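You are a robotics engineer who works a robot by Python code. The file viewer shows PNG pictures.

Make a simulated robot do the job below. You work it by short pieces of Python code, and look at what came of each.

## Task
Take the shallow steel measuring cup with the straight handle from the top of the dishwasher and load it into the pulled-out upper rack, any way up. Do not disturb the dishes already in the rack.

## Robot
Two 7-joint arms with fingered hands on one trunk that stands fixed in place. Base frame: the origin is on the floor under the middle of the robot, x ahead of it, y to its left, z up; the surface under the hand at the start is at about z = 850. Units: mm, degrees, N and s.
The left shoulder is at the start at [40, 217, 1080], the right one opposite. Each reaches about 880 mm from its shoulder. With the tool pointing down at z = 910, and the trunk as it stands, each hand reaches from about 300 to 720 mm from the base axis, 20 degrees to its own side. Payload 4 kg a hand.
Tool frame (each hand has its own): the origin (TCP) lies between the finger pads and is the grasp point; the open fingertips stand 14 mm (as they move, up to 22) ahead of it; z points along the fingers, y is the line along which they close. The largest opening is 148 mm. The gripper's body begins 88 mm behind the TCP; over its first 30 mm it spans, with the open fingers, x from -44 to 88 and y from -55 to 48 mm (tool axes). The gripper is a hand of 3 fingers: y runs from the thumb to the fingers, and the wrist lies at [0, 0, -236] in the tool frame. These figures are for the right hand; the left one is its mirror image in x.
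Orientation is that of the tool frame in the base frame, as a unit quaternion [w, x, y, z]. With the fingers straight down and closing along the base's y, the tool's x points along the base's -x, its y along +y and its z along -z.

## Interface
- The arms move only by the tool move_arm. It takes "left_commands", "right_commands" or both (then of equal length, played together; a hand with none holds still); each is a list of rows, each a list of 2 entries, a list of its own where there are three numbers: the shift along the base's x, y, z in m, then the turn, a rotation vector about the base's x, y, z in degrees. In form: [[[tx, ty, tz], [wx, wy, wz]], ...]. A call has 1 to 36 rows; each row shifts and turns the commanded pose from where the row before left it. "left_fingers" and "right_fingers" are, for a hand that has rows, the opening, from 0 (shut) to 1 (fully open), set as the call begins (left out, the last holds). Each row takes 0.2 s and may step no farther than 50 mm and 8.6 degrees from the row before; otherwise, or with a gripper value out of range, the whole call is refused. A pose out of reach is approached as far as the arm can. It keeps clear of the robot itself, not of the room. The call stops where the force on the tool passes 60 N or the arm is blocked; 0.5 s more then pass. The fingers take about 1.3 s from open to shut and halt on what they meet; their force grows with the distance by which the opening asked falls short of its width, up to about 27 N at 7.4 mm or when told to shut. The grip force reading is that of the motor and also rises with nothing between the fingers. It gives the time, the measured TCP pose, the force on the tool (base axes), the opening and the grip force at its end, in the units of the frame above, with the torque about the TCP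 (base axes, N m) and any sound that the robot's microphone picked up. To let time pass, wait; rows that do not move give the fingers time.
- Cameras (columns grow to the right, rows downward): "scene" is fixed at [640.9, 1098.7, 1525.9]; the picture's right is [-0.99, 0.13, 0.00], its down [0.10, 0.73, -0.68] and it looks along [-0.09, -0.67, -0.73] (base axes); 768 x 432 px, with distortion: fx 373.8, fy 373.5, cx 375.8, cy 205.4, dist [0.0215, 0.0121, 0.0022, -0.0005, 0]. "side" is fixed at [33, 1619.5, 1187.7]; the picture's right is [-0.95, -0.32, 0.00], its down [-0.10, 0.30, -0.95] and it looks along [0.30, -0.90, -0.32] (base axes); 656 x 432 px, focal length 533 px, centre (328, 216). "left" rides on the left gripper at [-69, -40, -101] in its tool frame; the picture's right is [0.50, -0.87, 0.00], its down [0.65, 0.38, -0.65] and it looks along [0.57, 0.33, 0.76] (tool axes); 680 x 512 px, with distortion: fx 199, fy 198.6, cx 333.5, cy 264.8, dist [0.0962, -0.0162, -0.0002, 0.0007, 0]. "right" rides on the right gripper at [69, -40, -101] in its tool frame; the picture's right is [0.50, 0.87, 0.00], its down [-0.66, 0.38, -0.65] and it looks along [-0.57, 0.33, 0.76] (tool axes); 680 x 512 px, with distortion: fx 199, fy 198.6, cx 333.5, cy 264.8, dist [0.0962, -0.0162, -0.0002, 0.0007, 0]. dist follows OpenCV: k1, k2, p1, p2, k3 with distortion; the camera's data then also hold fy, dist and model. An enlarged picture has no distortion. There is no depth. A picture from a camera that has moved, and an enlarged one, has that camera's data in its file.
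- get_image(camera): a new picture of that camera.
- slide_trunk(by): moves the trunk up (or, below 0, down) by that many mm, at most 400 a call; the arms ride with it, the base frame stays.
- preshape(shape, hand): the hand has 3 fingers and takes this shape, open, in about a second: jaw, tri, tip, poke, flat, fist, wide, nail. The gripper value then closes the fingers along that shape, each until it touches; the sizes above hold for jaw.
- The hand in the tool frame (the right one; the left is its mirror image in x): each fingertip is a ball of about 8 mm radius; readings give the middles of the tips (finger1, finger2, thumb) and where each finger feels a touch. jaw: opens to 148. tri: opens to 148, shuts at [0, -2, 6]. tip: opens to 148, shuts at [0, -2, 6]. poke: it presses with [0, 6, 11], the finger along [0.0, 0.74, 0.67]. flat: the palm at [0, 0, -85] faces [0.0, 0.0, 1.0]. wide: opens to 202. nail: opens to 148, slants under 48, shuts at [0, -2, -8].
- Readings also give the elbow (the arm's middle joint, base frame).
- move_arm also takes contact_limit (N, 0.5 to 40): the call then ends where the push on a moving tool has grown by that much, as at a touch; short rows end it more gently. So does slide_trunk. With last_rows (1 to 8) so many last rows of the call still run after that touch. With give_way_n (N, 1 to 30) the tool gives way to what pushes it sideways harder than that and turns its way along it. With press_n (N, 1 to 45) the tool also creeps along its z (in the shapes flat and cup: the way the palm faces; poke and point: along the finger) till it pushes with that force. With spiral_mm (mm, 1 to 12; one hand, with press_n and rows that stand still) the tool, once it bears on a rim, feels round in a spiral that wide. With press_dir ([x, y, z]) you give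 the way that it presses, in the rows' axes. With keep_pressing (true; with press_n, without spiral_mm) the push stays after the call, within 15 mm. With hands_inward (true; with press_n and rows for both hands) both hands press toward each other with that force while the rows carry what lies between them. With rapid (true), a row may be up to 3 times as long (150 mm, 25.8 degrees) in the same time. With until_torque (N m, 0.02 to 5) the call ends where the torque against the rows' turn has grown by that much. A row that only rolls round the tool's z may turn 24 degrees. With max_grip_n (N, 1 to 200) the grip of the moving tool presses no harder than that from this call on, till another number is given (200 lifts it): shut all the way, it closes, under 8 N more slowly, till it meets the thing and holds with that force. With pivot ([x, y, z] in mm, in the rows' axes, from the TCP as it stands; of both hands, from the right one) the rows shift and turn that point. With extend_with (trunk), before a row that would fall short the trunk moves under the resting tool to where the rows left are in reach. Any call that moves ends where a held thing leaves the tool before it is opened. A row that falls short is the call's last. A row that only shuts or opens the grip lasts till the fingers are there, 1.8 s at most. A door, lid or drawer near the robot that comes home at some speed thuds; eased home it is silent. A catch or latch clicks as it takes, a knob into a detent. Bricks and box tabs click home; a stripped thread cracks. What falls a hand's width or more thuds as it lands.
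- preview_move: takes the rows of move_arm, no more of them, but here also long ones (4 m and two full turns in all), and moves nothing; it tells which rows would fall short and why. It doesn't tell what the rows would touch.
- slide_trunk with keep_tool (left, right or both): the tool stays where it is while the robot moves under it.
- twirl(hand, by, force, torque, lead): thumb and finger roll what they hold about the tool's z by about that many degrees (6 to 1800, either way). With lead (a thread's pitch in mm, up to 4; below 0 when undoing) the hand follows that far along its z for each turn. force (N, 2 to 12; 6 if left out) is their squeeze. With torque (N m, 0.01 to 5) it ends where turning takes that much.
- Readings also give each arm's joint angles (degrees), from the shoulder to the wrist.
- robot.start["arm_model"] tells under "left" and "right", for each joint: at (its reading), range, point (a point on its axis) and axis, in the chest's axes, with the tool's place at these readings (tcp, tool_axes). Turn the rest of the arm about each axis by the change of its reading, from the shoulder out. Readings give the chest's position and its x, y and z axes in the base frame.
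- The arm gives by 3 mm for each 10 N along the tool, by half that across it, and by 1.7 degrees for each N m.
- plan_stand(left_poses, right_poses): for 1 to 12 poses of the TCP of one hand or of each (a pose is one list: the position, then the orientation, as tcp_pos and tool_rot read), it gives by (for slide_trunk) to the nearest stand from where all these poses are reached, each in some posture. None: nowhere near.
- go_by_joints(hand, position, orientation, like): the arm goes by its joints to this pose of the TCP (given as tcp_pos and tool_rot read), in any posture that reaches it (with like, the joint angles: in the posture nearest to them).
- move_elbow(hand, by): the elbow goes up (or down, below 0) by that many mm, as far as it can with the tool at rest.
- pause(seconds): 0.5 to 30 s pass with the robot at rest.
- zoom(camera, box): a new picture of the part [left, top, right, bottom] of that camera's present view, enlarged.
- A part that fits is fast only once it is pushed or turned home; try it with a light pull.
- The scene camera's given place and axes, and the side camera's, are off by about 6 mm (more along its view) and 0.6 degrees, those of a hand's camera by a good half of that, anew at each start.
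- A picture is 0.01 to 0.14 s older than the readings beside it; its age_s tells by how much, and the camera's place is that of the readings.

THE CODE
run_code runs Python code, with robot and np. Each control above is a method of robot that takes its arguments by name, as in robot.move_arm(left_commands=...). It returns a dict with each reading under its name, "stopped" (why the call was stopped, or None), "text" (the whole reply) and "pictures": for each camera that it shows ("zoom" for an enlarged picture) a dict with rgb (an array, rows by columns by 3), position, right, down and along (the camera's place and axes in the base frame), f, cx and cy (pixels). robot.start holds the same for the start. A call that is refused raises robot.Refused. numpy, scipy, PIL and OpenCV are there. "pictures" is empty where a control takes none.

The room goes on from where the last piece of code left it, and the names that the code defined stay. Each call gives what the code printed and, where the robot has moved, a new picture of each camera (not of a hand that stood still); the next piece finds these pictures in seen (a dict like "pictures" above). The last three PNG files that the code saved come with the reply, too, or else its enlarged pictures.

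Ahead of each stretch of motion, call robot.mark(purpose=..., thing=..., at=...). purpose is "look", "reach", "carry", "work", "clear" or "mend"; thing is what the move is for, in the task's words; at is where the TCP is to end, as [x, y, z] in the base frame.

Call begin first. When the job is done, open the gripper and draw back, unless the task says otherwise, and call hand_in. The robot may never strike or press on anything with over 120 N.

Request:
begin()

```text
The code runs in /workdir/runs/start0.
clock: 0.0
left_tcp_pos: [349.9, 457.2, 1050.7]
left_tool_rot: [0.0, -0.001, 1.0, -0.001]
left_ft_force: [-0.5, -0.2, -0.8]
left_wrist_torque: [0.01, -0.03, -0.01]
left_finger_gap: 147.8
left_gripper_force: 0.0
left_shape: jaw
left_fingertips: [[-70.7, 41.0, 6.4], [71.4, 41.4, 6.1], [-0.5, -82.2, 6.1]]
left_joint angles: [-4.0, 117.3, 18.1, 105.9, -98.7, 115.6, -106.0]
left_elbow: [81.7, 537.2, 1256.5]
right_tcp_pos: [445.0, 80.3, 1054.1]
right_tool_rot: [-0.001, 0.0, 1.0, 0.0]
right_ft_force: [0.4, -0.7, 0.1]
right_wrist_torque: [0.0, -0.01, 0.0]
right_finger_gap: 148.1
right_gripper_force: 0.0
right_shape: jaw
right_fingertips: [[70.8, 41.0, 6.2], [-71.0, 40.9, 6.6], [0.4, -82.5, 6.6]]
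right_joint angles: [114.5, 0.0, -84.9, 77.9, -109.8, 123.5, 128.1]
right_elbow: [372.3, -184.3, 1233.7]
trunk travel left (down, up): [-250.0, 256.0]
chest position: [3.2, 3.0, 1079.0]
chest axes: [[1.0, 0.0002, -0.0037], [-0.0002, 1.0, -0.0023], [0.0037, 0.0023, 1.0]]
at 0 s; pictures: scene, right, left, side
```

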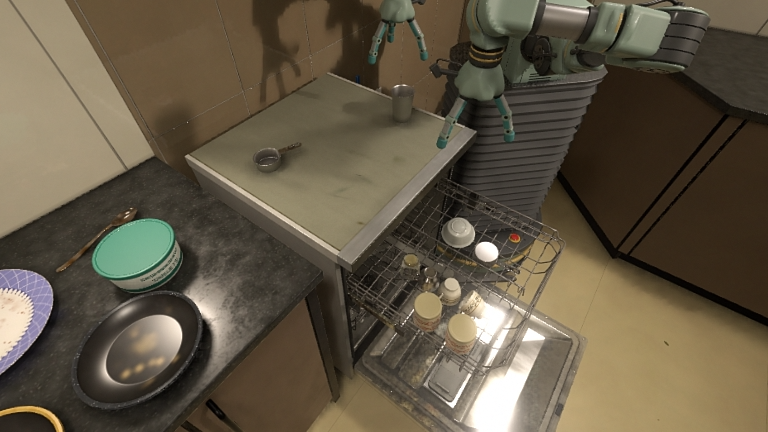

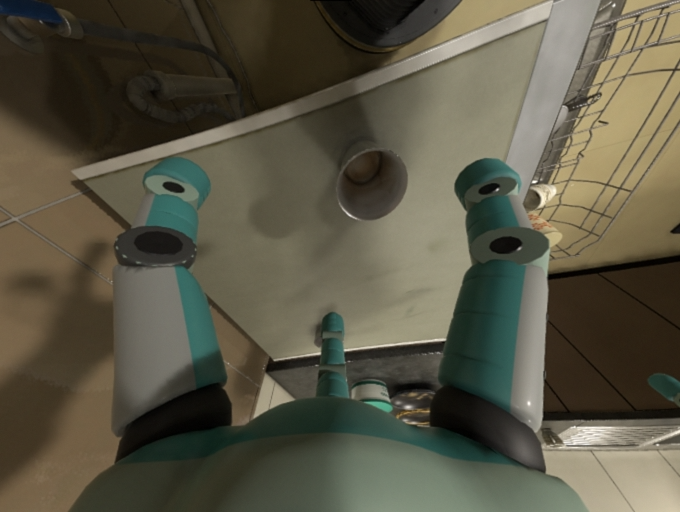

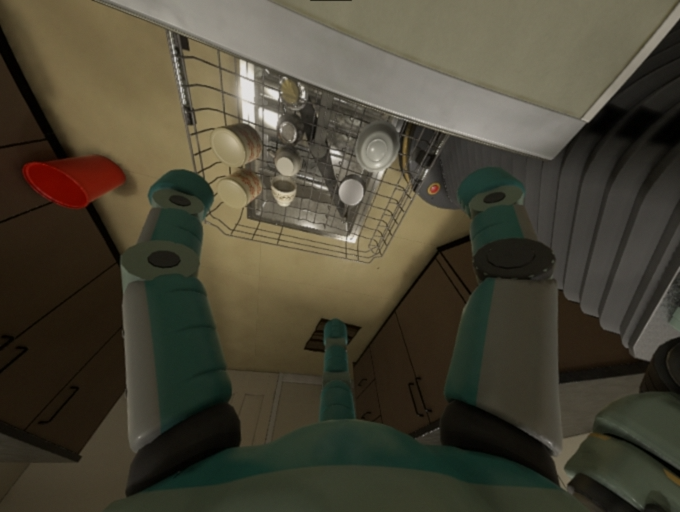

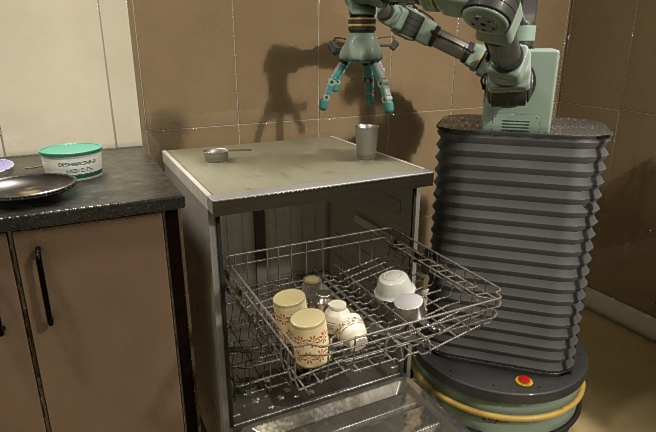

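```python
from PIL import Image
import cv2
def sv(p,n): Image.fromarray(p['rgb']).save(n)
z1=robot.zoom(camera='scene',box=[236,125,316,185])['pictures']['zoom']; sv(z1,'z1.png')
z2=robot.zoom(camera='side',box=[190,130,270,180])['pictures']['zoom']; sv(z2,'z2.png')
z3=robot.zoom(camera='scene',box=[330,170,590,390])['pictures']['zoom']; sv(z3,'z3.png')
for z in (z1,z2,z3): print({k:(v if k!='rgb' else v.shape) for k,v in z.items()})
print(robot.start.keys())
for k,z in robot.start['pictures'].items(): print(k,{k:(v if k!='rgb' else v.shape) for k,v in z.items()})
print(robot.start['arm_model'])
```

```text
{'position': array([ 640.9, 1098.7, 1525.9]), 'right': array([-0.9911,  0.1329,  0.    ]), 'down': array([ 0.0975,  0.7273, -0.6793]), 'along': array([-0.0903, -0.6733, -0.7338]), 'f': 2707.0, 'cx': 1104.5, 'cy': 582.8, 'age_s': 0.033, 'rgb': (435, 768, 3)}
{'position': array([  33. , 1619.5, 1187.7]), 'right': array([-0.9488, -0.316 ,  0.    ]), 'down': array([-0.1   ,  0.3002, -0.9486]), 'along': array([ 0.2998, -0.9   , -0.3164]), 'f': 4373.6, 'cx': 1131.6, 'cy': 716.2, 'age_s': 0.041, 'rgb': (432, 656, 3)}
{'position': array([ 640.9, 1098.7, 1525.9]), 'right': array([-0.9911,  0.1329,  0.    ]), 'down': array([ 0.0975,  0.7273, -0.6793]), 'along': array([-0.0903, -0.6733, -0.7338]), 'f': 744.8, 'cx': 217.7, 'cy': 70.5, 'age_s': 0.033, 'rgb': (435, 768, 3)}
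dict_keys(['stopped', 'text', 'clock', 'left_tcp_pos', 'left_tool_rot', 'left_ft_force', 'left_wrist_torque', 'left_finger_gap', 'left_gripper_force', 'left_shape', 'left_fingertips', 'left_joint angles', 'left_elbow', 'right_tcp_pos', 'right_tool_rot', 'right_ft_force', 'right_wrist_torque', 'right_finger_gap', 'right_gripper_force', 'right_shape', 'right_fingertips', 'right_joint angles', 'right_elbow', 'trunk travel left (down, up)', 'chest position', 'chest axes', 'pictures', 'arm_model'])
scene {'position': array([ 640.9, 1098.7, 1525.9]), 'right': array([-0.9911,  0.1329,  0.    ]), 'down': array([ 0.0975,  0.7273, -0.6793]), 'along': array([-0.0903, -0.6733, -0.7338]), 'f': 373.8, 'cx': 375.8, 'cy': 205.4, 'fy': 373.5, 'dist': array([ 0.0215,  0.0121,  0.0022, -0.0005,  0.    ]), 'model': 'radial', 'age_s': 0.033, 'rgb': (432, 768, 3)}
right {'position': array([ 376.7,   40.7, 1155.7]), 'right': array([-5.009e-01,  8.655e-01,  7.000e-04]), 'down': array([0.6563, 0.3793, 0.6523]), 'along': array([ 0.5642,  0.3272, -0.758 ]), 'f': 199.0, 'cx': 333.5, 'cy': 264.8, 'fy': 198.6, 'dist': array([ 0.0962, -0.0162, -0.0002,  0.0007,  0.    ]), 'model': 'radial', 'age_s': 0.041, 'rgb': (512, 680, 3)}
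left {'position': array([ 419.7,  419.5, 1150.8]), 'right': array([-0.4975, -0.8674,  0.0016]), 'down': array([-0.6566,  0.3777,  0.653 ]), 'along': array([-0.567 ,  0.3238, -0.7574]), 'f': 199.0, 'cx': 333.5, 'cy': 264.8, 'fy': 198.6, 'dist': array([ 0.0962, -0.0162, -0.0002,  0.0007,  0.    ]), 'model': 'radial', 'age_s': 0.04, 'rgb': (512, 680, 3)}
side {'position': array([  33. , 1619.5, 1187.7]), 'right': array([-0.9488, -0.316 ,  0.    ]), 'down': array([-0.1   ,  0.3002, -0.9486]), 'along': array([ 0.2998, -0.9   , -0.3164]), 'f': 533.4, 'cx': 328.0, 'cy': 216.0, 'age_s': 0.041, 'rgb': (432, 656, 3)}
{'left': {'at': [-4.0, 117.27, 18.09, 105.9, -98.69, 115.58, -105.96], 'range': [[-66.0, 170.0], [-23.0, 147.0], [-147.0, 147.0], [2.0, 144.0], [-164.0, 164.0], [-164.0, 164.0], [-172.0, 172.0]], 'point': [[36.0, 143.9, 1.3], [36.0, 214.1, 1.4], [39.4, 311.4, 51.8], [76.1, 534.1, 175.5], [166.9, 524.7, 197.5], [340.9, 452.8, 212.3], [341.3, 453.0, 157.3]], 'axis': [[0.0, -1.0, -0.0023], [0.9978, 0.0002, -0.066], [-0.0302, -0.8878, -0.4592], [0.254, 0.4375, -0.8626], [-0.9214, 0.3806, -0.0783], [-0.2424, 0.8305, 0.5015], [-0.0066, -0.0035, 1.0]], 'slides': [False, False, False, False, False, False, False], 'tcp': [342.5, 453.7, -23.4], 'tool_axes': [[-1.0, -0.0012, -0.0066], [-0.0012, 1.0, 0.0035], [0.0066, 0.0035, -1.0]]}, 'right': {'at': [114.51, 0.02, -84.94, 77.94, -109.8, 123.45, 128.07], 'range': [[-66.0, 170.0], [-23.0, 147.0], [-147.0, 147.0], [2.0, 144.0], [-164.0, 164.0], [-164.0, 164.0], [-172.0, 172.0]], 'point': [[36.0, -148.9, 0.6], [36.0, -219.0, 0.5], [135.6, -219.2, 46.3], [366.7, -189.6, 155.7], [407.3, -109.3, 182.4], [436.4, 74.6, 214.1], [436.7, 74.8, 159.1]], 'axis': [[0.0, -1.0, -0.0023], [0.4181, 0.0021, -0.9084], [0.9084, -0.0013, 0.4181], [-0.4165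, -0.0902, 0.9046], [0.154, 0.9737, 0.168], [-0.5308, 0.684, -0.5005], [0.0057, 0.004, -1.0]], 'slides': [False, False, False, False, False, False, False], 'tcp': [437.8, 75.6, -21.6], 'tool_axes': [[-1.0, 0.0004, -0.0057], [0.0004, 1.0, 0.004], [0.0057, 0.004, -1.0]]}}
at 0 s; pictures: z1.png, z2.png, z3.png
```

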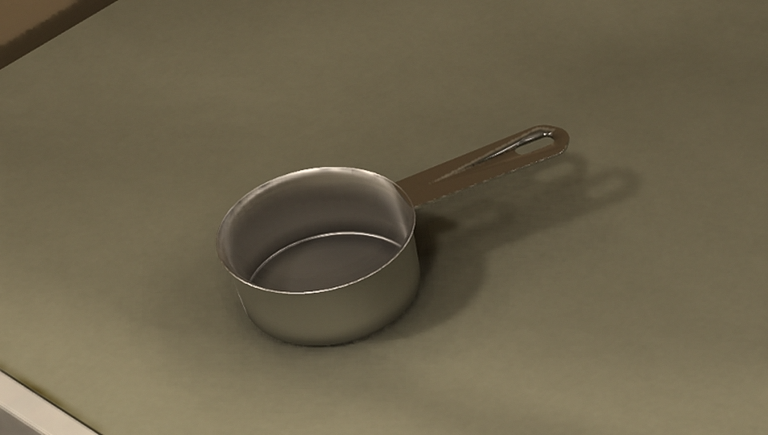

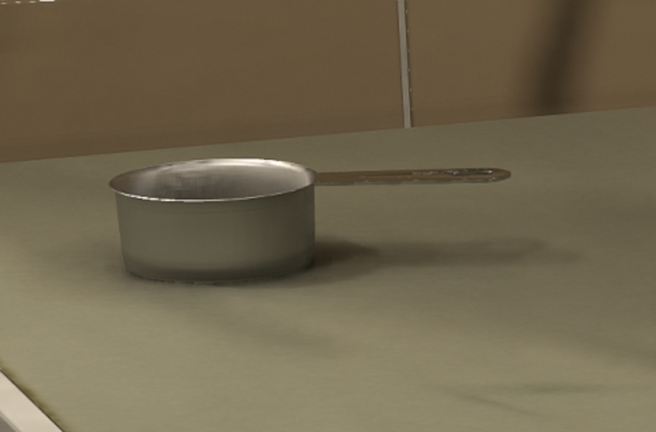

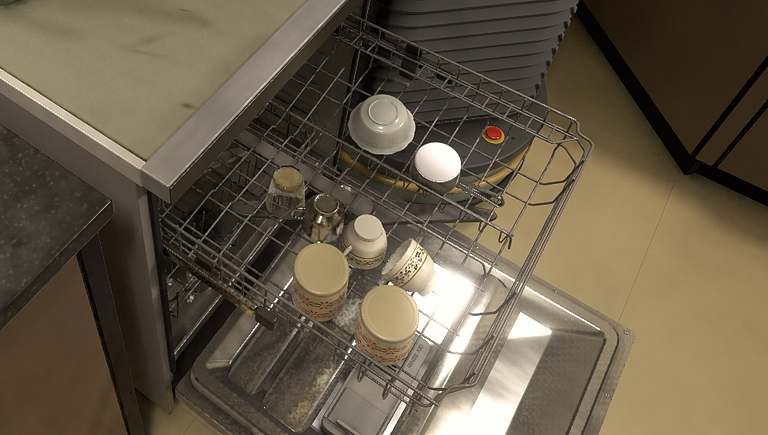

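```python
z4=robot.zoom(camera='side',box=[215,215,515,405])['pictures']['zoom']; sv(z4,'z4.png')
z5=robot.zoom(camera='left',box=[160,20,460,270])['pictures']['zoom']; sv(z5,'z5.png')
z6=robot.zoom(camera='scene',box=[420,175,570,285])['pictures']['zoom']; sv(z6,'z6.png')
def ray(p,u,v):
    if 'dist' in p:
        K=np.array([[p['f'],0,p['cx']],[0,p.get('fy',p['f']),p['cy']],[0,0,1]])
        x,y=cv2.undistortPointsIter(np.array([[[u,v]]],float),K,np.array(p['dist'],float),None,None,(3,100,1e-9))[0,0]
    else:
        x=(u-p['cx'])/p['f'];y=(v-p['cy'])/p['f']
    d=x*p['right']+y*p['down']+p['along']
    return np.array(p['position'],float),d/np.linalg.norm(d)
def onz(p,u,v,z):
    o,d=ray(p,u,v);return o+d*(z-o[2])/d[2]
def tri(*obs):
    A=np.zeros((3,3));b=np.zeros(3);rs=[]
    for p,u,v in obs:
        o,d=ray(p,u,v);M=np.eye(3)-np.outer(d,d);A+=M;b+=M@o;rs.append((o,M))
    x=np.linalg.solve(A,b)
    return x.round(1),[round(np.linalg.norm(M@(x-o)),1) for o,M in rs]
def proj(p,X):
    X=np.atleast_2d(np.array(X,float))-p['position']
    c=np.stack([X@p['right'],X@p['down'],X@p['along']],1)
    K=np.array([[p['f'],0,p['cx']],[0,p.get('fy',p['f']),p['cy']],[0,0,1]])
    return cv2.projectPoints(c,np.zeros(3),np.zeros(3),K,np.array(p.get('dist',np.zeros(5)),float))[0][:,0]
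print('rim c',tri((z1,316,230),(z2,213,179)))
print('tip',tri((z1,567,135),(z2,510,175)))
print('hole',tri((z1,535,146),(z2,478,175)))
P=robot.start['pictures']
print('top corner',tri((P['scene'],331,73),(P['side'],331,136)))
print('tumbler',tri((P['scene'],402,90),(P['side'],366,126),(P['right'],371,184)))
```

```text
rim c (array([824.3, 282. , 877.5]), [np.float64(5.4), np.float64(5.4)])
tip (array([732.1, 234.1, 875.4]), [np.float64(5.3), np.float64(5.3)])
hole (array([743.9, 237.7, 874.8]), [np.float64(6.2), np.float64(6.2)])
top corner (array([ 630.4, -201.6,  850.8]), [np.float64(2.7), np.float64(2.7)])
tumbler (array([423.2, 109.1, 943.5]), [np.float64(6.3), np.float64(3.8), np.float64(3.3)])
at 0 s; pictures: z4.png, z5.png, z6.png
```

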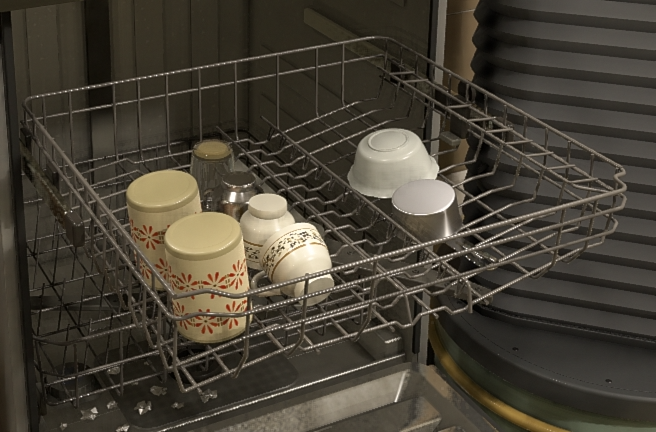

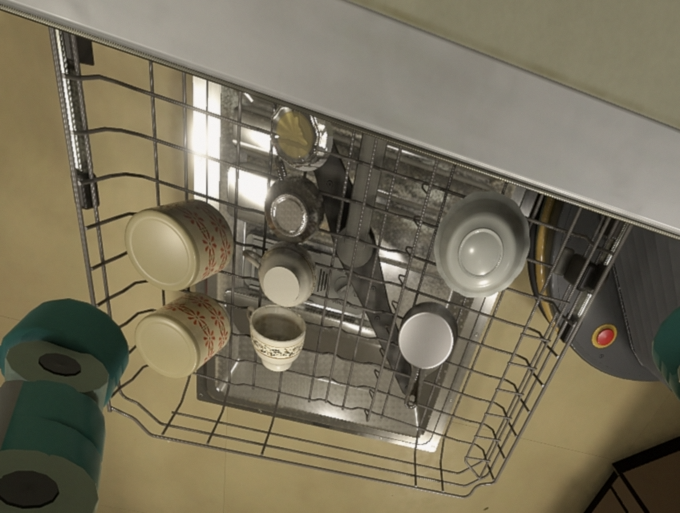

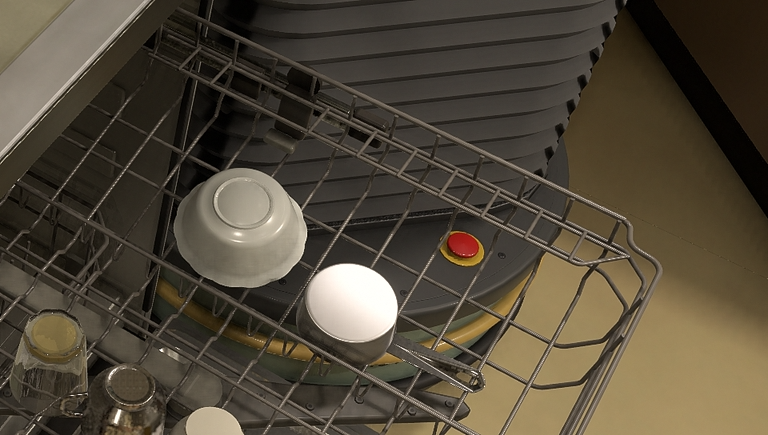

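```python
z7=robot.zoom(camera='side',box=[330,225,510,345])['pictures']['zoom']; sv(z7,'z7.png')
z8=robot.zoom(camera='left',box=[290,110,450,265])['pictures']['zoom']; sv(z8,'z8.png')
z9=robot.zoom(camera='scene',box=[420,235,570,345])['pictures']['zoom']; sv(z9,'z9.png')
```

```text
at 0 s; pictures: z7.png, z8.png, z9.png
```

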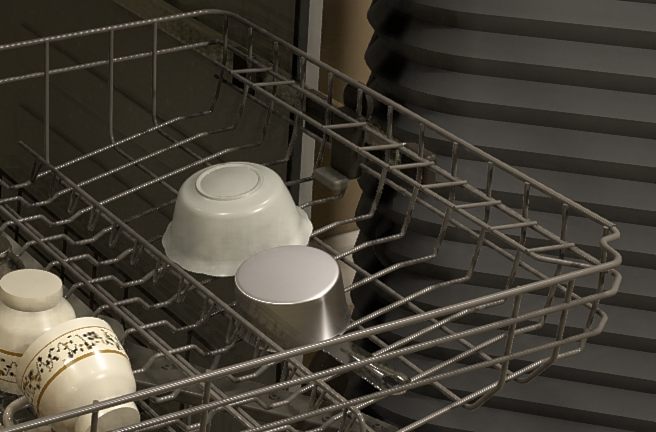

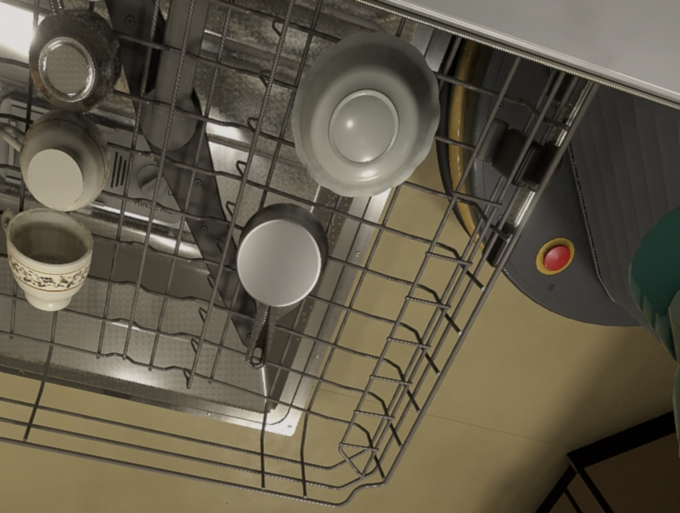

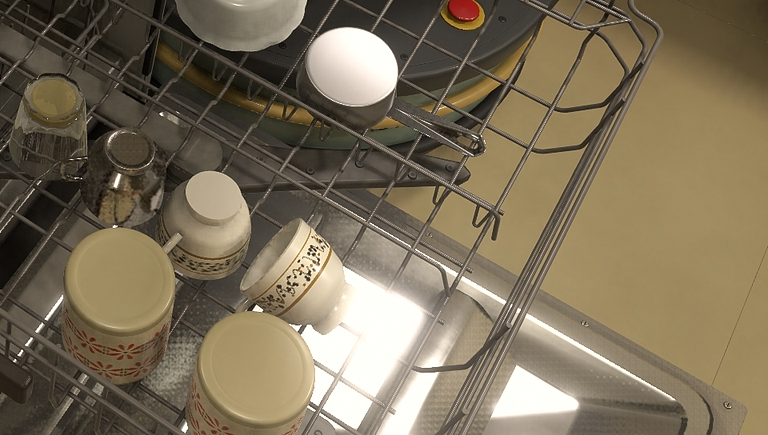

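```python
from scipy.spatial.transform import Rotation as Rot
from scipy.optimize import least_squares
def Rq(q): return Rot.from_quat([q[1],q[2],q[3],q[0]])
S=robot.start
for h in ('left','right'):
    R=Rq(S[h+'_tool_rot']); 
    for t in S[h+'_fingertips']:
        X=np.array(S[h+'_tcp_pos'])+R.apply(t)
        print(h,X.round(1),proj(P['scene'],X).round(1),proj(P['side'],X).round(1),proj(P[h],X).round(1))
za=robot.zoom(camera='scene',box=[355,15,445,75])['pictures']['zoom']; sv(za,'za.png')
zb=robot.zoom(camera='scene',box=[425,95,525,160])['pictures']['zoom']; sv(zb,'zb.png')
zc=robot.zoom(camera='side',box=[305,60,410,130])['pictures']['zoom']; sv(zc,'zc.png')
for h in ('left','right'):
    R=Rq(S[h+'_tool_rot']); 
    for t in S[h+'_fingertips']:
        X=np.array(S[h+'_tcp_pos'])+R.apply(t)
        print(h,X.round(1),[proj(z,X).round(1) for z in (za,zb,zc)])
```

```text
left [ 420.5  498.3 1044.2] [[442.5 142.5]] [[321.9 107. ]] [[197.5 185.3]]
left [ 278.4  498.4 1044.5] [[508.3 136.9]] [[385.4 109.5]] [[335.3 322. ]]
left [ 350.6  375.  1044.8] [[458.5 107.2]] [[366.9 101.8]] [[479.1 183.7]]
right [ 374.2  121.3 1048. ] [[424.5  56.1]] [[381.4  90.6]] [[473.  183.8]]
right [ 516.   121.2 1047.4] [[373.5  59.6]] [[333.3  89.4]] [[333.3 319.6]]
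right [ 444.6   -2.2 1047.5] [[392.1  38.6]] [[368.   86.5]] [[193.4 181.7]]
left [ 420.5  498.3 1044.2] [array([[693.9, 927.3]]), array([[167.6, 317.8]]), array([[108.3, 290.1]])]
left [ 278.4  498.4 1044.5] [array([[1172.7,  886.3]]), array([[606.3, 280.3]]), array([[500.2, 305.3]])]
left [ 350.6  375.  1044.8] [array([[810.7, 669.3]]), array([[274.6,  81.4]]), array([[386. , 258.2]])]
right [ 374.2  121.3 1048. ] [array([[562.6, 297.4]]), array([[  47.2, -259.3]]), array([[475.6, 188.9]])]
right [ 516.   121.2 1047.4] [array([[191. , 322.4]]), array([[-293.3, -236.4]]), array([[178.4, 181.5]])]
right [ 444.6   -2.2 1047.5] [array([[326. , 170.1]]), array([[-169.6, -376. ]]), array([[392.6, 163.7]])]
at 0 s; pictures: za.png, zb.png, zc.png
```

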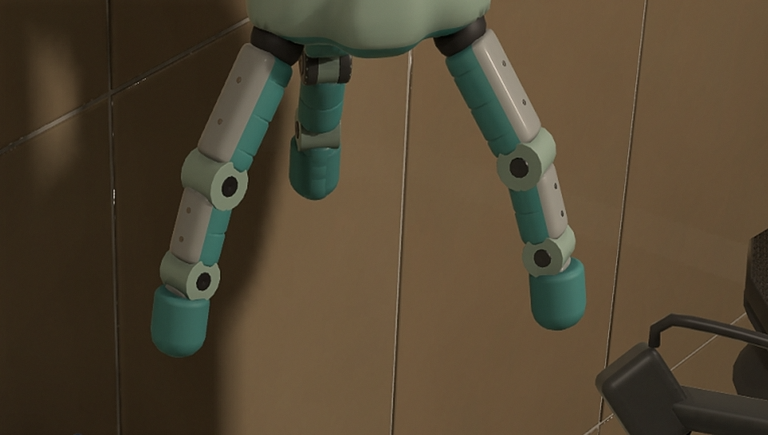

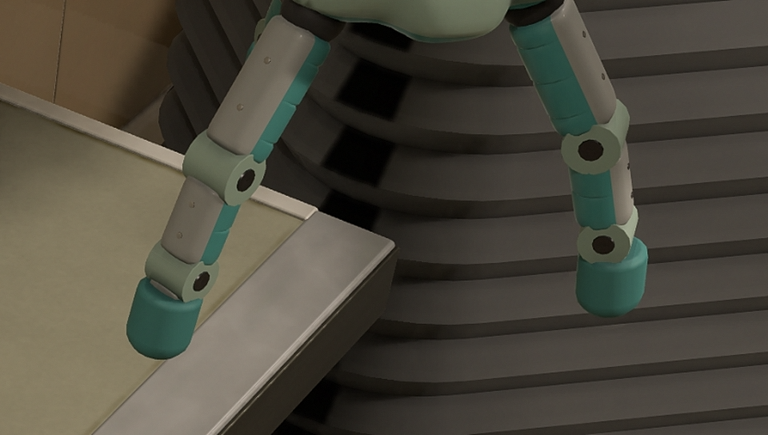

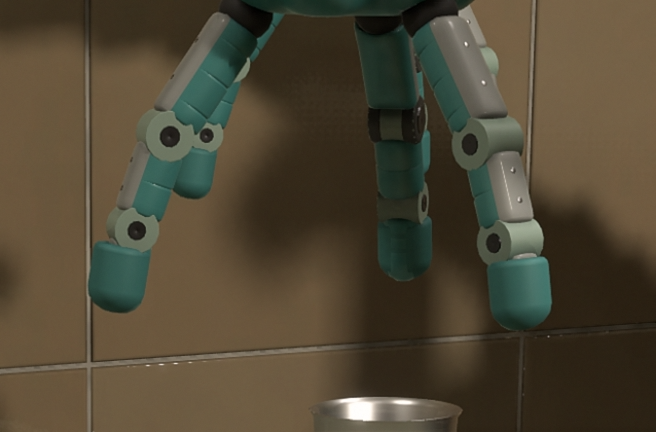

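```python
def tips(S,h):
    R=Rq(S[h+'_tool_rot']); return [np.array(S[h+'_tcp_pos'])+R.apply(t) for t in S[h+'_fingertips']]
TL=tips(S,'left');TR=tips(S,'right')
for z in (z1,z3,z6,z9,za,zb,P['scene']): z['cam']='scene'
for z in (z2,z4,z7,zc,P['side']): z['cam']='side'
for z in (z5,z8,P['left']): z['cam']='left'
P['right']['cam']='right'
known=[(TR[0],za,557,304),(TR[1],za,180,331),(TR[2],za,314,176),(TL[0],zb,160,331),(TL[1],zb,610,288),
 (TL[0],zc,116,291),(TL[1],zc,520,305),(TL[2],zc,404,260),(TR[1],zc,192,181)]
pts={'bowl':[(z6,241,203),(z7,227,181),(z8,363,125)],
'mcup':[(z6,351,303),(z7,288,274),(z8,279,262)],
'tea':[(z9,213,196),(z7,29,286),(z8,55,178)],
'steel':[(z9,130,151),(z4,237,179),(z8,66,69)],
'mug1':[(z9,120,283),(z4,162,189),(z5,161,249)],
'mug2':[(z9,255,372),(z4,203,234),(z5,166,345)],
'button':[(z6,461,245),(z8,558,257),(P['side'],524,380)],
'rim':[(z1,316,230),(z2,213,179)],
'tip':[(z1,568,137),(z2,511,175)],
'corner':[(P['scene'],331,73),(P['side'],331,136),(P['right'],73,171)],
'tumbler':[(P['scene'],402,90),(P['side'],366,126),(P['right'],371,184)],
'corner2':[(zb,318,208),(P['right'],552,2),(P['left'],586,122)],
}
cams=['scene','side','left','right']
corr={c:np.zeros(6) for c in cams}
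def fix(p,c=None):
    c=corr[p['cam']] if c is None else c
    R=Rot.from_rotvec(np.radians(c[3:])); q=dict(p)
    q['position']=p['position']+c[:3]
    for k in ('right','down','along'): q[k]=R.apply(p[k])
    return q
def angres(p,X,u,v):
    e=(proj(p,X)[0]-[u,v])/p['f']
    return e/0.0012 if p['cam'] in('scene','side') else e/0.002
names=list(pts)
def res(x):
    C={c:x[6*i:6*i+6] for i,c in enumerate(cams)}
    r=[]
    for c in cams:
        s=1 if c in('scene','side') else .6
        r+=list(C[c][:3]/(5*s))+list(C[c][3:]/(.5*s))
    for X,p,u,v in known: r+=list(angres(fix(p,C[p['cam']]),X,u,v)*.7)
    for i,n in enumerate(names):
        X=x[24+3*i:27+3*i]
        for p,u,v in pts[n]: r+=list(angres(fix(p,C[p['cam']]),X,u,v)*(1 if p['f']>600 else .4))
    return np.array(r)
x0=np.concatenate([np.zeros(24)]+[tri(*pts[n])[0] for n in names])
o=least_squares(res,x0,loss='soft_l1')
for i,c in enumerate(cams): corr[c]=o.x[6*i:6*i+6]; print(c,corr[c].round(2))
def T(*obs): return tri(*[(fix(p),u,v) for p,u,v in obs])
for n in names: print(n,T(*pts[n]))
print(np.abs(o.fun).max(), o.fun.std())
```

```text
scene [ 0.08 -5.11  1.77  0.05 -0.02 -0.26]
side [ 2.45 -1.73 -0.94 -0.09  0.16  0.19]
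left [ 0.32 -1.26  0.   -0.52 -0.37  0.01]
right [ 1.28  0.33 -0.54  0.12  0.08  0.02]
bowl (array([277.7, 379.9, 610.7]), [np.float64(0.2), np.float64(0.4), np.float64(0.4)])
mcup (array([215.5, 475.2, 594.1]), [np.float64(0.2), np.float64(0.3), np.float64(0.2)])
tea (array([359.1, 584.7, 616.6]), [np.float64(1.4), np.float64(1.4), np.float64(0.9)])
steel (array([407.7, 538. , 614.1]), [np.float64(0.6), np.float64(1.1), np.float64(0.5)])
mug1 (array([447.1, 656.2, 652.1]), [np.float64(0.9), np.float64(0.5), np.float64(1.0)])
mug2 (array([377.5, 726. , 651.5]), [np.float64(0.5), np.float64(0.7), np.float64(0.3)])
button (array([-84.9, 192.1, 252.5]), [np.float64(1.1), np.float64(0.7), np.float64(0.4)])
rim (array([823.8, 284.1, 879.7]), [np.float64(0.0), np.float64(0.0)])
tip (array([731. , 239.1, 878.6]), [np.float64(0.5), np.float64(0.5)])
corner (array([ 631.1, -203. ,  853. ]), [np.float64(4.9), np.float64(4.8), np.float64(3.2)])
tumbler (array([424.3, 110.5, 945.4]), [np.float64(2.1), np.float64(1.5), np.float64(3.4)])
corner2 (array([240.8, 185.8, 852.3]), [np.float64(0.8), np.float64(0.2), np.float64(0.5)])
1.944864292463285 0.5146765440888057
at 0 s; pictures: none, as the robot has not moved
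```

```python
A=np.array([-1,1,0])/2**.5;B=np.array([1,1,0])/2**.5
def ab(X): X=np.array(X);return np.array([X@A,X@B,X[2]]).round(1)
def W(a,b,z): return a*A+b*B+np.array([0,0,z])
def ortho(p,z,ar=(-20,400),br=(320,880),s=2,grid=50):
    p=fix(p)
    aa=np.arange(ar[0],ar[1],1/s);bb=np.arange(br[1],br[0],-1/s)
    BB,AA=np.meshgrid(bb,aa)
    X=AA.reshape(-1,1)*A+BB.reshape(-1,1)*B+[0,0,z]
    X=X-p['position'];d=X@p['along']
    u=(X@p['right']/d*p['f']+p['cx']).reshape(AA.shape).astype('f4');v=(X@p['down']/d*p['f']+p['cy']).reshape(AA.shape).astype('f4')
    im=cv2.remap(p['rgb'],u,v,cv2.INTER_CUBIC)
    for a in range(0,ar[1],grid):
        y=int((a-ar[0])*s);cv2.line(im,(0,y),(12,y),(255,0,0));cv2.putText(im,str(a),(14,y+4),0,.45,(255,255,0))
    for b in range(350,br[1],grid):
        x=int((br[1]-b)*s);cv2.line(im,(x,0),(x,12),(255,0,0));cv2.putText(im,str(b),(x-12,26),0,.45,(255,255,0))
    return im
def mosaic(cam,box,nx,ny,ov=6):
    out=[]
    w=(box[2]-box[0])/nx;h=(box[3]-box[1])/ny
    for j in range(ny):
        for i in range(nx):
            z=robot.zoom(camera=cam,box=[int(box[0]+i*w-ov),int(box[1]+j*h-ov),int(box[0]+(i+1)*w+ov),int(box[1]+(j+1)*h+ov)])['pictures']['zoom'];z['cam']=cam;out.append(z)
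    return out
def orthoM(L,z,**k):
    ims=[ortho(p,z,**k) for p in L];out=ims[0].copy();m=np.zeros(out.shape[:2],bool)
    for im,p in zip(ims,L):
        q=dict(p);q['rgb']=np.full_like(p['rgb'],255);q['rgb'][:3]=0;q['rgb'][-3:]=0;q['rgb'][:,:3]=0;q['rgb'][:,-3:]=0
        mk=ortho(q,z,**k)[...,2]>250
        out[mk&~m]=im[mk&~m];m|=mk
    return out
Ms=mosaic('scene',[345,175,570,380],2,3);Ml=mosaic('left',[175,40,445,265],3,3);Md=mosaic('side',[220,222,510,395],3,2)
Image.fromarray(orthoM(Ms,555)).save('o1.png');Image.fromarray(orthoM(Ml,555)).save('o2.png');Image.fromarray(orthoM(Md,555)).save('o3.png')
```

```text
at 0 s; pictures: o1.png, o2.png, o3.png
```

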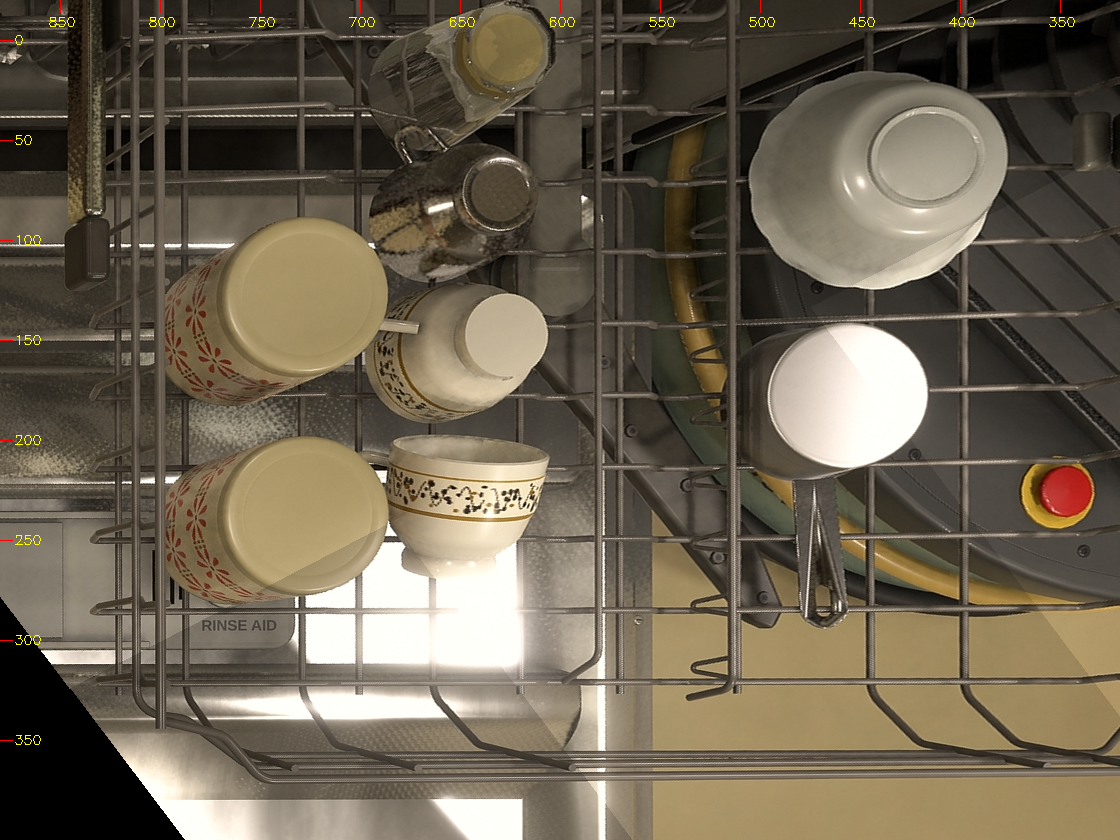

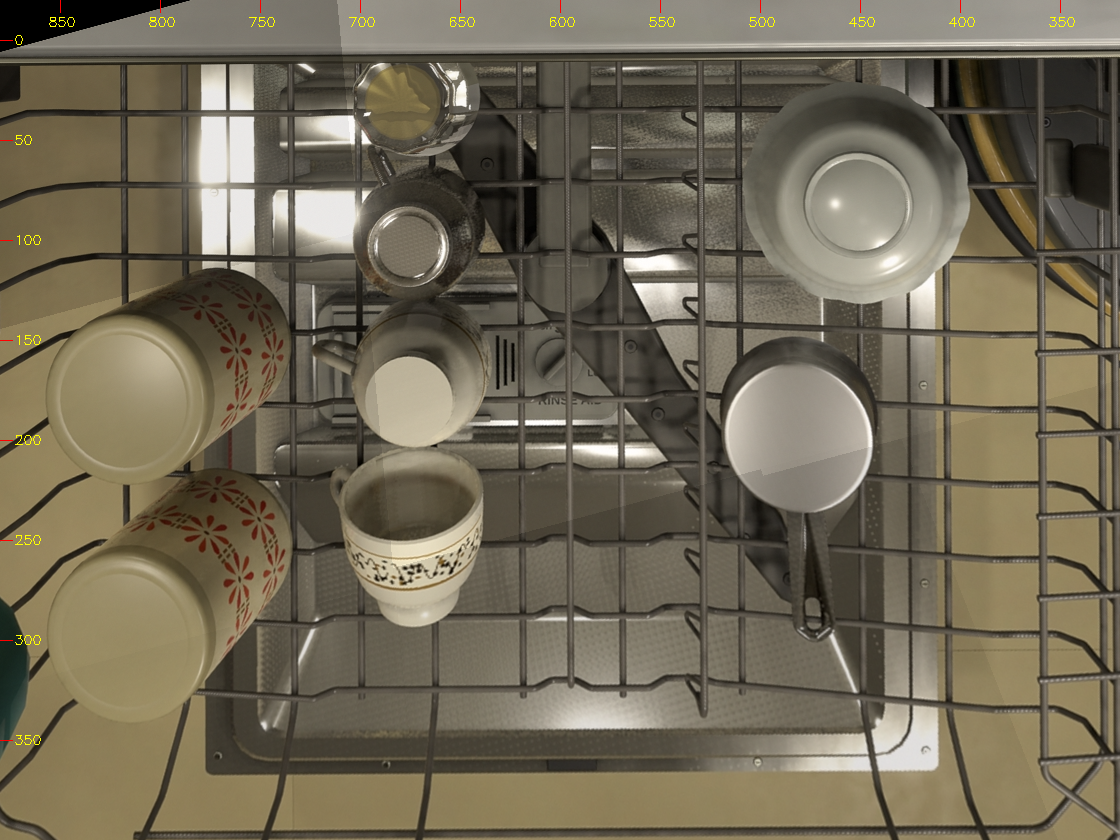

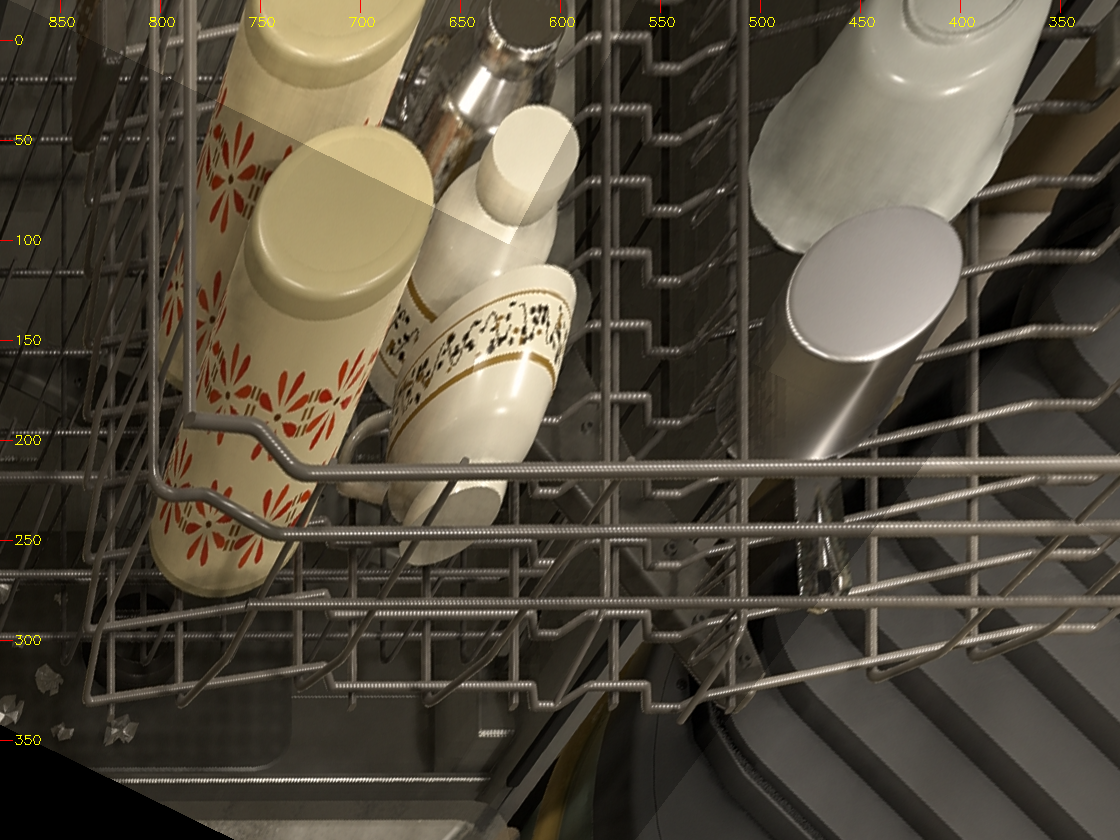

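```python
def orthoXY(p,z,c,h=90,s=5):
    p=fix(p)
    xs=np.arange(c[0]+h,c[0]-h,-1/s);ys=np.arange(c[1]-h*.7,c[1]+h*.7,1/s)
    XX,YY=np.meshgrid(xs,ys);X=np.stack([XX.ravel(),YY.ravel(),np.full(XX.size,z)],1)-p['position'];d=X@p['along']
    u=(X@p['right']/d*p['f']+p['cx']).reshape(XX.shape).astype('f4');v=(X@p['down']/d*p['f']+p['cy']).reshape(XX.shape).astype('f4')
    return cv2.remap(p['rgb'],u,v,cv2.INTER_CUBIC)
Image.fromarray(orthoXY(z1,879.5,(795,270))).save('c1.png')
Image.fromarray(orthoXY(z2,879.5,(795,270))).save('c2.png')
def toq(R): q=R.as_quat();return [float(q[3]),float(q[0]),float(q[1]),float(q[2])]
Rdown=Rq([0,0,1,0])
def Rg(yaw,ty,tx=0):
    # ty: fingers point forward along the handle toward the cup
    return Rot.from_euler('z',yaw,degrees=True)*Rot.from_euler('y',-ty,degrees=True)*Rot.from_euler('x',tx,degrees=True)*Rdown
G=np.array([761,253.5,880])
def rows(p0,R0,p1,R1,n):
    dv=(R1*R0.inv()).as_rotvec(degrees=True)/n
    return [[list((np.array(p1)-p0)/n/1000),list(dv)] for i in range(n)]
p0=np.array(S['left_tcp_pos']);R0=Rq(S['left_tool_rot'])
for ty,tx in [(15,0),(18,0),(20,0),(22,0),(25,0),(28,0),(32,0),(18,-7),(20,-7)]:
    R=Rg(26,ty,tx);w=G+R.apply([0,0,-236])
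    r=robot.plan_stand(left_poses=[list(G)+toq(R)])
    print(ty,tx,w.round(),np.linalg.norm(w-[39,217,1080]).round(),r['text'] if isinstance(r,dict) else r)
    print('   ',robot.preview_move(left_commands=rows(p0,R0,G,R,12))['text'])
```

```text
15 0 [ 706.  227. 1108.] 668.0 by: None
    left hand would fall short: row 9, 10, 11, 12 (row 9: joint 1, 2 at its end (1 is at the shoulder); short by 21.0 mm and 1.0 degrees; no clear posture reaches the last pose from here; it does with the tool turned by [13.0, -27.0, 0.0] degrees about the base axes; with extend_with the robot looks for a place from which the rows are in reach)
left fingertips at the last pose, as now bent (base frame): [[806.0, 321.0, 895.0], [682.0, 261.0, 858.0], [798.0, 180.0, 876.0]]
18 0 [ 695.  222. 1104.] 657.0 by: None
    left hand would fall short: row 9, 10, 11, 12 (row 9: joint 1, 2 at its end (1 is at the shoulder); short by 15.0 mm and 1.0 degrees; no clear posture reaches the last pose from here; it does with the tool turned by [13.0, -27.0, 0.0] degrees about the base axes; with extend_with the robot looks for a place from which the rows are in reach)
left fingertips at the last pose, as now bent (base frame): [[805.0, 321.0, 898.0], [684.0, 262.0, 854.0], [798.0, 181.0, 876.0]]
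20 0 [ 688.  218. 1102.] 650.0 by: None
    left hand would fall short: row 9, 10, 11, 12 (row 9: joint 1, 2 at its end (1 is at the shoulder); short by 10.0 mm and 1.0 degrees; no clear posture reaches the last pose from here; it does with the tool turned by [7.0, -13.0, 0.0] degrees about the base axes; with extend_with the robot looks for a place from which the rows are in reach)
left fingertips at the last pose, as now bent (base frame): [[804.0, 320.0, 901.0], [684.0, 262.0, 852.0], [798.0, 181.0, 876.0]]
22 0 [ 682.  215. 1099.] 643.0 by: None
    left hand would fall short: row 9, 10, 11, 12 (row 9: joint 1, 2 at its end (1 is at the shoulder); short by 6.0 mm and 0.0 degrees; another posture of the arm reaches the last pose; with extend_with the robot looks for a place from which the rows are in reach)
left fingertips at the last pose, as now bent (base frame): [[804.0, 320.0, 903.0], [685.0, 263.0, 850.0], [798.0, 181.0, 876.0]]
25 0 [ 671.  210. 1094.] 633.0 by: None
    left hand would fall short: row 10, 11, 12 (row 10: joint 1, 2 at its end (1 is at the shoulder); short by 41.0 mm and 3.0 degrees; another posture of the arm reaches the last pose; with extend_with the robot looks for a place from which the rows are in reach)
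left fingertips at the last pose, as now bent (base frame): [[803.0, 320.0, 906.0], [687.0, 263.0, 847.0], [799.0, 181.0, 876.0]]
28 0 [ 661.  205. 1088.] 623.0 by: None
    left hand would fall short: row 10, 11, 12 (row 10: joint 1, 2 at its end (1 is at the shoulder); short by 35.0 mm and 3.0 degrees; another posture of the arm reaches the last pose; with extend_with the robot looks for a place from which the rows are in reach)
left fingertips at the last pose, as now bent (base frame): [[801.0, 319.0, 910.0], [689.0, 264.0, 843.0], [799.0, 181.0, 876.0]]
32 0 [ 649.  199. 1080.] 610.0 by: 0.0
    left hand would fall short: row 10, 11, 12 (row 10: joint 1, 2 at its end (1 is at the shoulder); short by 28.0 mm and 2.0 degrees; another posture of the arm reaches the last pose; with extend_with the robot looks for a place from which the rows are in reach)
left fingertips at the last pose, as now bent (base frame): [[800.0, 318.0, 915.0], [691.0, 265.0, 839.0], [799.0, 181.0, 877.0]]
18 -7 [ 683.  248. 1103.] 645.0 by: None
    left hand would fall short: row 10, 11, 12 (row 10: joint 1, 2 at its end (1 is at the shoulder); short by 39.0 mm and 2.0 degrees; another posture of the arm reaches the last pose; with extend_with the robot looks for a place from which the rows are in reach)
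left fingertips at the last pose, as now bent (base frame): [[807.0, 320.0, 893.0], [685.0, 261.0, 850.0], [795.0, 179.0, 886.0]]
20 -7 [ 676.  244. 1100.] 638.0 by: None
    left hand would fall short: row 10, 11, 12 (row 10: joint 1, 2 at its end (1 is at the shoulder); short by 33.0 mm and 2.0 degrees; another posture of the arm reaches the last pose; with extend_with the robot looks for a place from which the rows are in reach)
left fingertips at the last pose, as now bent (base frame): [[806.0, 320.0, 896.0], [686.0, 262.0, 847.0], [795.0, 179.0, 886.0]]
at 0 s; pictures: scene, side, c1.png, c2.png
```

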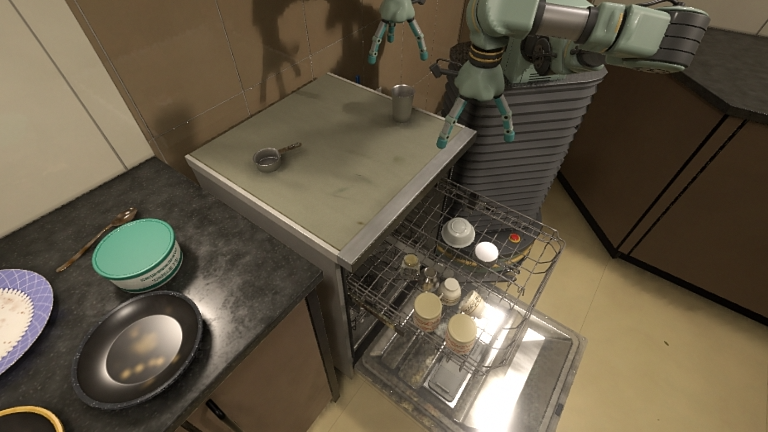

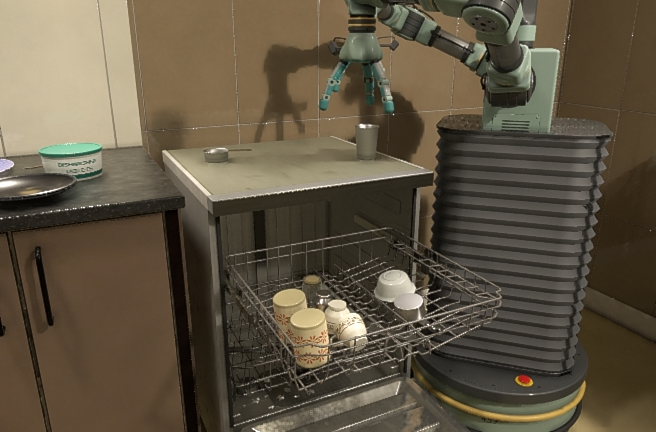

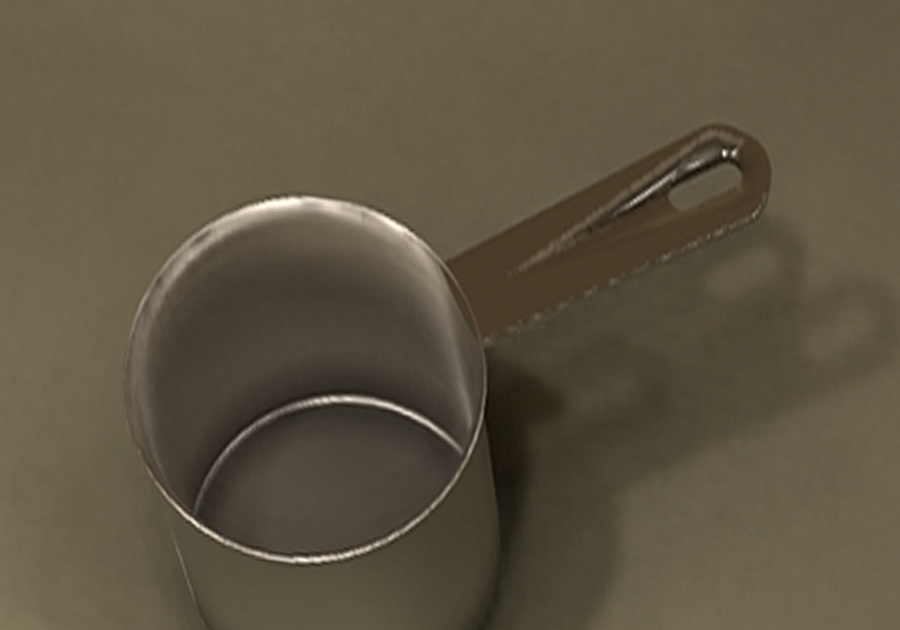

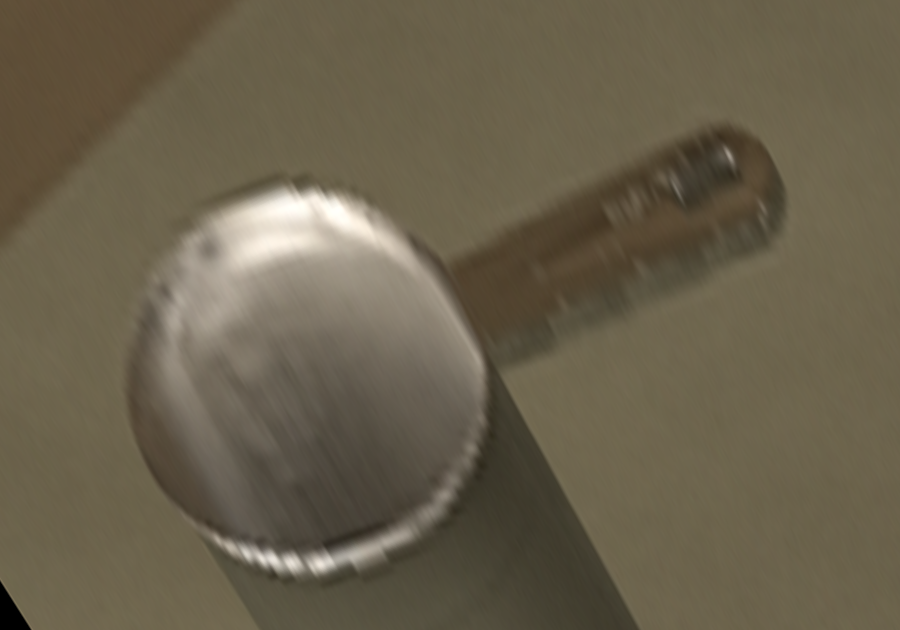

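```python
AM=S['arm_model'];C0=np.array(S['chest position']);CA=np.array(S['chest axes'])
def fk(h,q,dz=0,full=False):
    m=AM[h];R=np.eye(3);t=np.zeros(3);ptsj=[]
    for i in range(7):
        p=np.array(m['point'][i]);ax=np.array(m['axis'][i]);ax=ax/np.linalg.norm(ax)
        ptsj.append(R@p+t)
        Ri=Rot.from_rotvec(ax*np.radians(q[i]-m['at'][i])).as_matrix()
        t=t+R@(p-Ri@p);R=R@Ri
    X=R@np.array(m['tcp'])+t;Rt=R@np.array(m['tool_axes']).T
    f=lambda v:CA.T@v+C0+[0,0,dz]
    if full: return f(X),Rot.from_matrix(CA.T@Rt),np.array([f(v) for v in ptsj])
    return f(X),Rot.from_matrix(CA.T@Rt)
q0=np.array(AM['left']['at']);print(fk('left',q0,full=True))
rg=np.array(AM['left']['range'])
def ik(p,R,qs,dz=0,w=.01,h='left'):
    def f(q):
        X,Rr=fk(h,q,dz);return np.concatenate([X-p,(Rr*R.inv()).as_rotvec(degrees=True)*4,w*(q-qs)])
    o=least_squares(f,np.clip(qs,rg[:,0]+4,rg[:,1]-4),bounds=(rg[:,0]+3,rg[:,1]-3))
    return o.x,np.linalg.norm(o.fun[:6])
rng=np.random.default_rng(0)
for ty,tx in [(22,0),(25,0),(28,0),(32,0)]:
    R=Rg(26,ty,tx);sol=[]
    for k in range(14):
        qs=rng.uniform(rg[:,0],rg[:,1]);q,e=ik(G,R,qs,w=.001)
        if e<1.5: sol.append(q)
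    print(ty,tx)
    for q in sol: print('  ',q.round(),fk('left',q,full=True)[2][3].round())
```

```text
(array([ 345.52268,  456.71468, 1053.28924]), Rotation.from_matrix(array([[-0.99999482, -0.00140282,  0.00289732],
                            [-0.00139934,  0.9999983 ,  0.00120486],
                            [-0.002899  ,  0.0012008 , -0.99999508]])), array([[  39.17603,  146.91019, 1079.83583],
       [  39.16236,  217.11042, 1079.77437],
       [  42.72938,  314.52702, 1129.938  ],
       [  79.84253,  537.51887, 1252.99   ],
       [ 170.72581,  528.18763, 1274.67566],
       [ 344.79495,  456.35647, 1288.99723],
       [ 344.99141,  456.43005, 1233.99529]]))
22 0
   [ 83.   4. -23.  22. 161. 102. -91.] [ 405.  228. 1061.]
   [  87.    8.  -60.   22. -161.   96.  -82.] [ 405.  244. 1075.]
   [ 96.  -9. 115.  22. -99. -77. 128.] [ 404.  187. 1104.]
   [ 99.  -6. 144.  22.   9.  71. -89.] [ 403.  197. 1116.]
   [  90.    9.  -82.   22. -138.   91.  -77.] [ 404.  247. 1086.]
   [  84.   -7.   41.   22.  102.   96. -102.] [ 405.  195. 1066.]
   [  98.    8. -127.   22.  -90.   79.  -72.] [ 404.  241. 1110.]
   [  87.    8.  -60.   22. -161.   96.  -82.] [ 405.  244. 1075.]
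25 0
   [ 76.   1.  -6.  35. 141. 107. -97.] [ 401.  220. 1023.]
   [  77.    2.  -11.   35.   34. -108.  153.] [ 401.  225. 1024.]
   [  96.   14. -107.   34.  111.  -81.  163.] [ 400.  275. 1107.]
   [  77.   -4.   14.   35.  123.  105. -103.] [ 401.  197. 1025.]
   [  78.   -7.   26.   35.   -4. -102.  138.] [ 401.  183. 1030.]
   [ 95. -15. 103.  34. -86. -73. 119.] [ 399.  150. 1102.]
   [  85.   13.  -64.   35. -161.   98.  -75.] [ 401.  272. 1060.]
28 0
   [  74.   -7.   19.   42.    2. -105.  140.] [ 396.  181. 1004.]
   [  73.    4.  -17.   42.   39. -109.  157.] [ 397.  236. 1003.]
   [  76.  -11.   32.   42.  -12. -100.  133.] [ 396.  162. 1014.]
   [ 84.  16. -67.  42.  78. -97. 169.] [ 398.  289. 1052.]
   [  95.   17. -103.   42.  102.  -81.  169.] [ 397.  293. 1103.]
   [ 100.   15. -121.   42. -106.   73.  -54.] [ 396.  284. 1127.]
   [  73.   -5.   11.   42.  123.  107. -104.] [ 396.  193. 1001.]
   [  89.  -19.   84.   42.   72.   77. -108.] [ 394.  125. 1076.]
   [ 100.   15. -121.   42. -106.   73.  -54.] [ 396.  284. 1127.]
32 0
   [ 106.   12. -140.   50.  120.  -59.  169.] [ 392.  277. 1158.]
   [ 106.   12. -141.   50.  121.  -58.  169.] [ 392.  275. 1160.]
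   [  79.  -20.   57.   50.   91.   86. -112.] [ 387.  116. 1026.]
   [  95.   19. -104.   50. -129.   79.  -50.] [ 393.  309. 1103.]
   [  75.   14.  -45.   50.   60. -105.  169.] [ 392.  283. 1008.]
   [ 79. -20.  57.  50. -39. -86. 118.] [ 387.  116. 1026.]
   [  71.  -12.   28.   50.  109.  100. -109.] [388. 154. 989.]
   [ 73. -15.  36.  50. -17. -96. 128.] [388. 142. 997.]
   [ 106.   12. -140.   50.  120.  -59.  169.] [ 392.  277. 1158.]
at 0 s; pictures: none, as the robot has not moved
```

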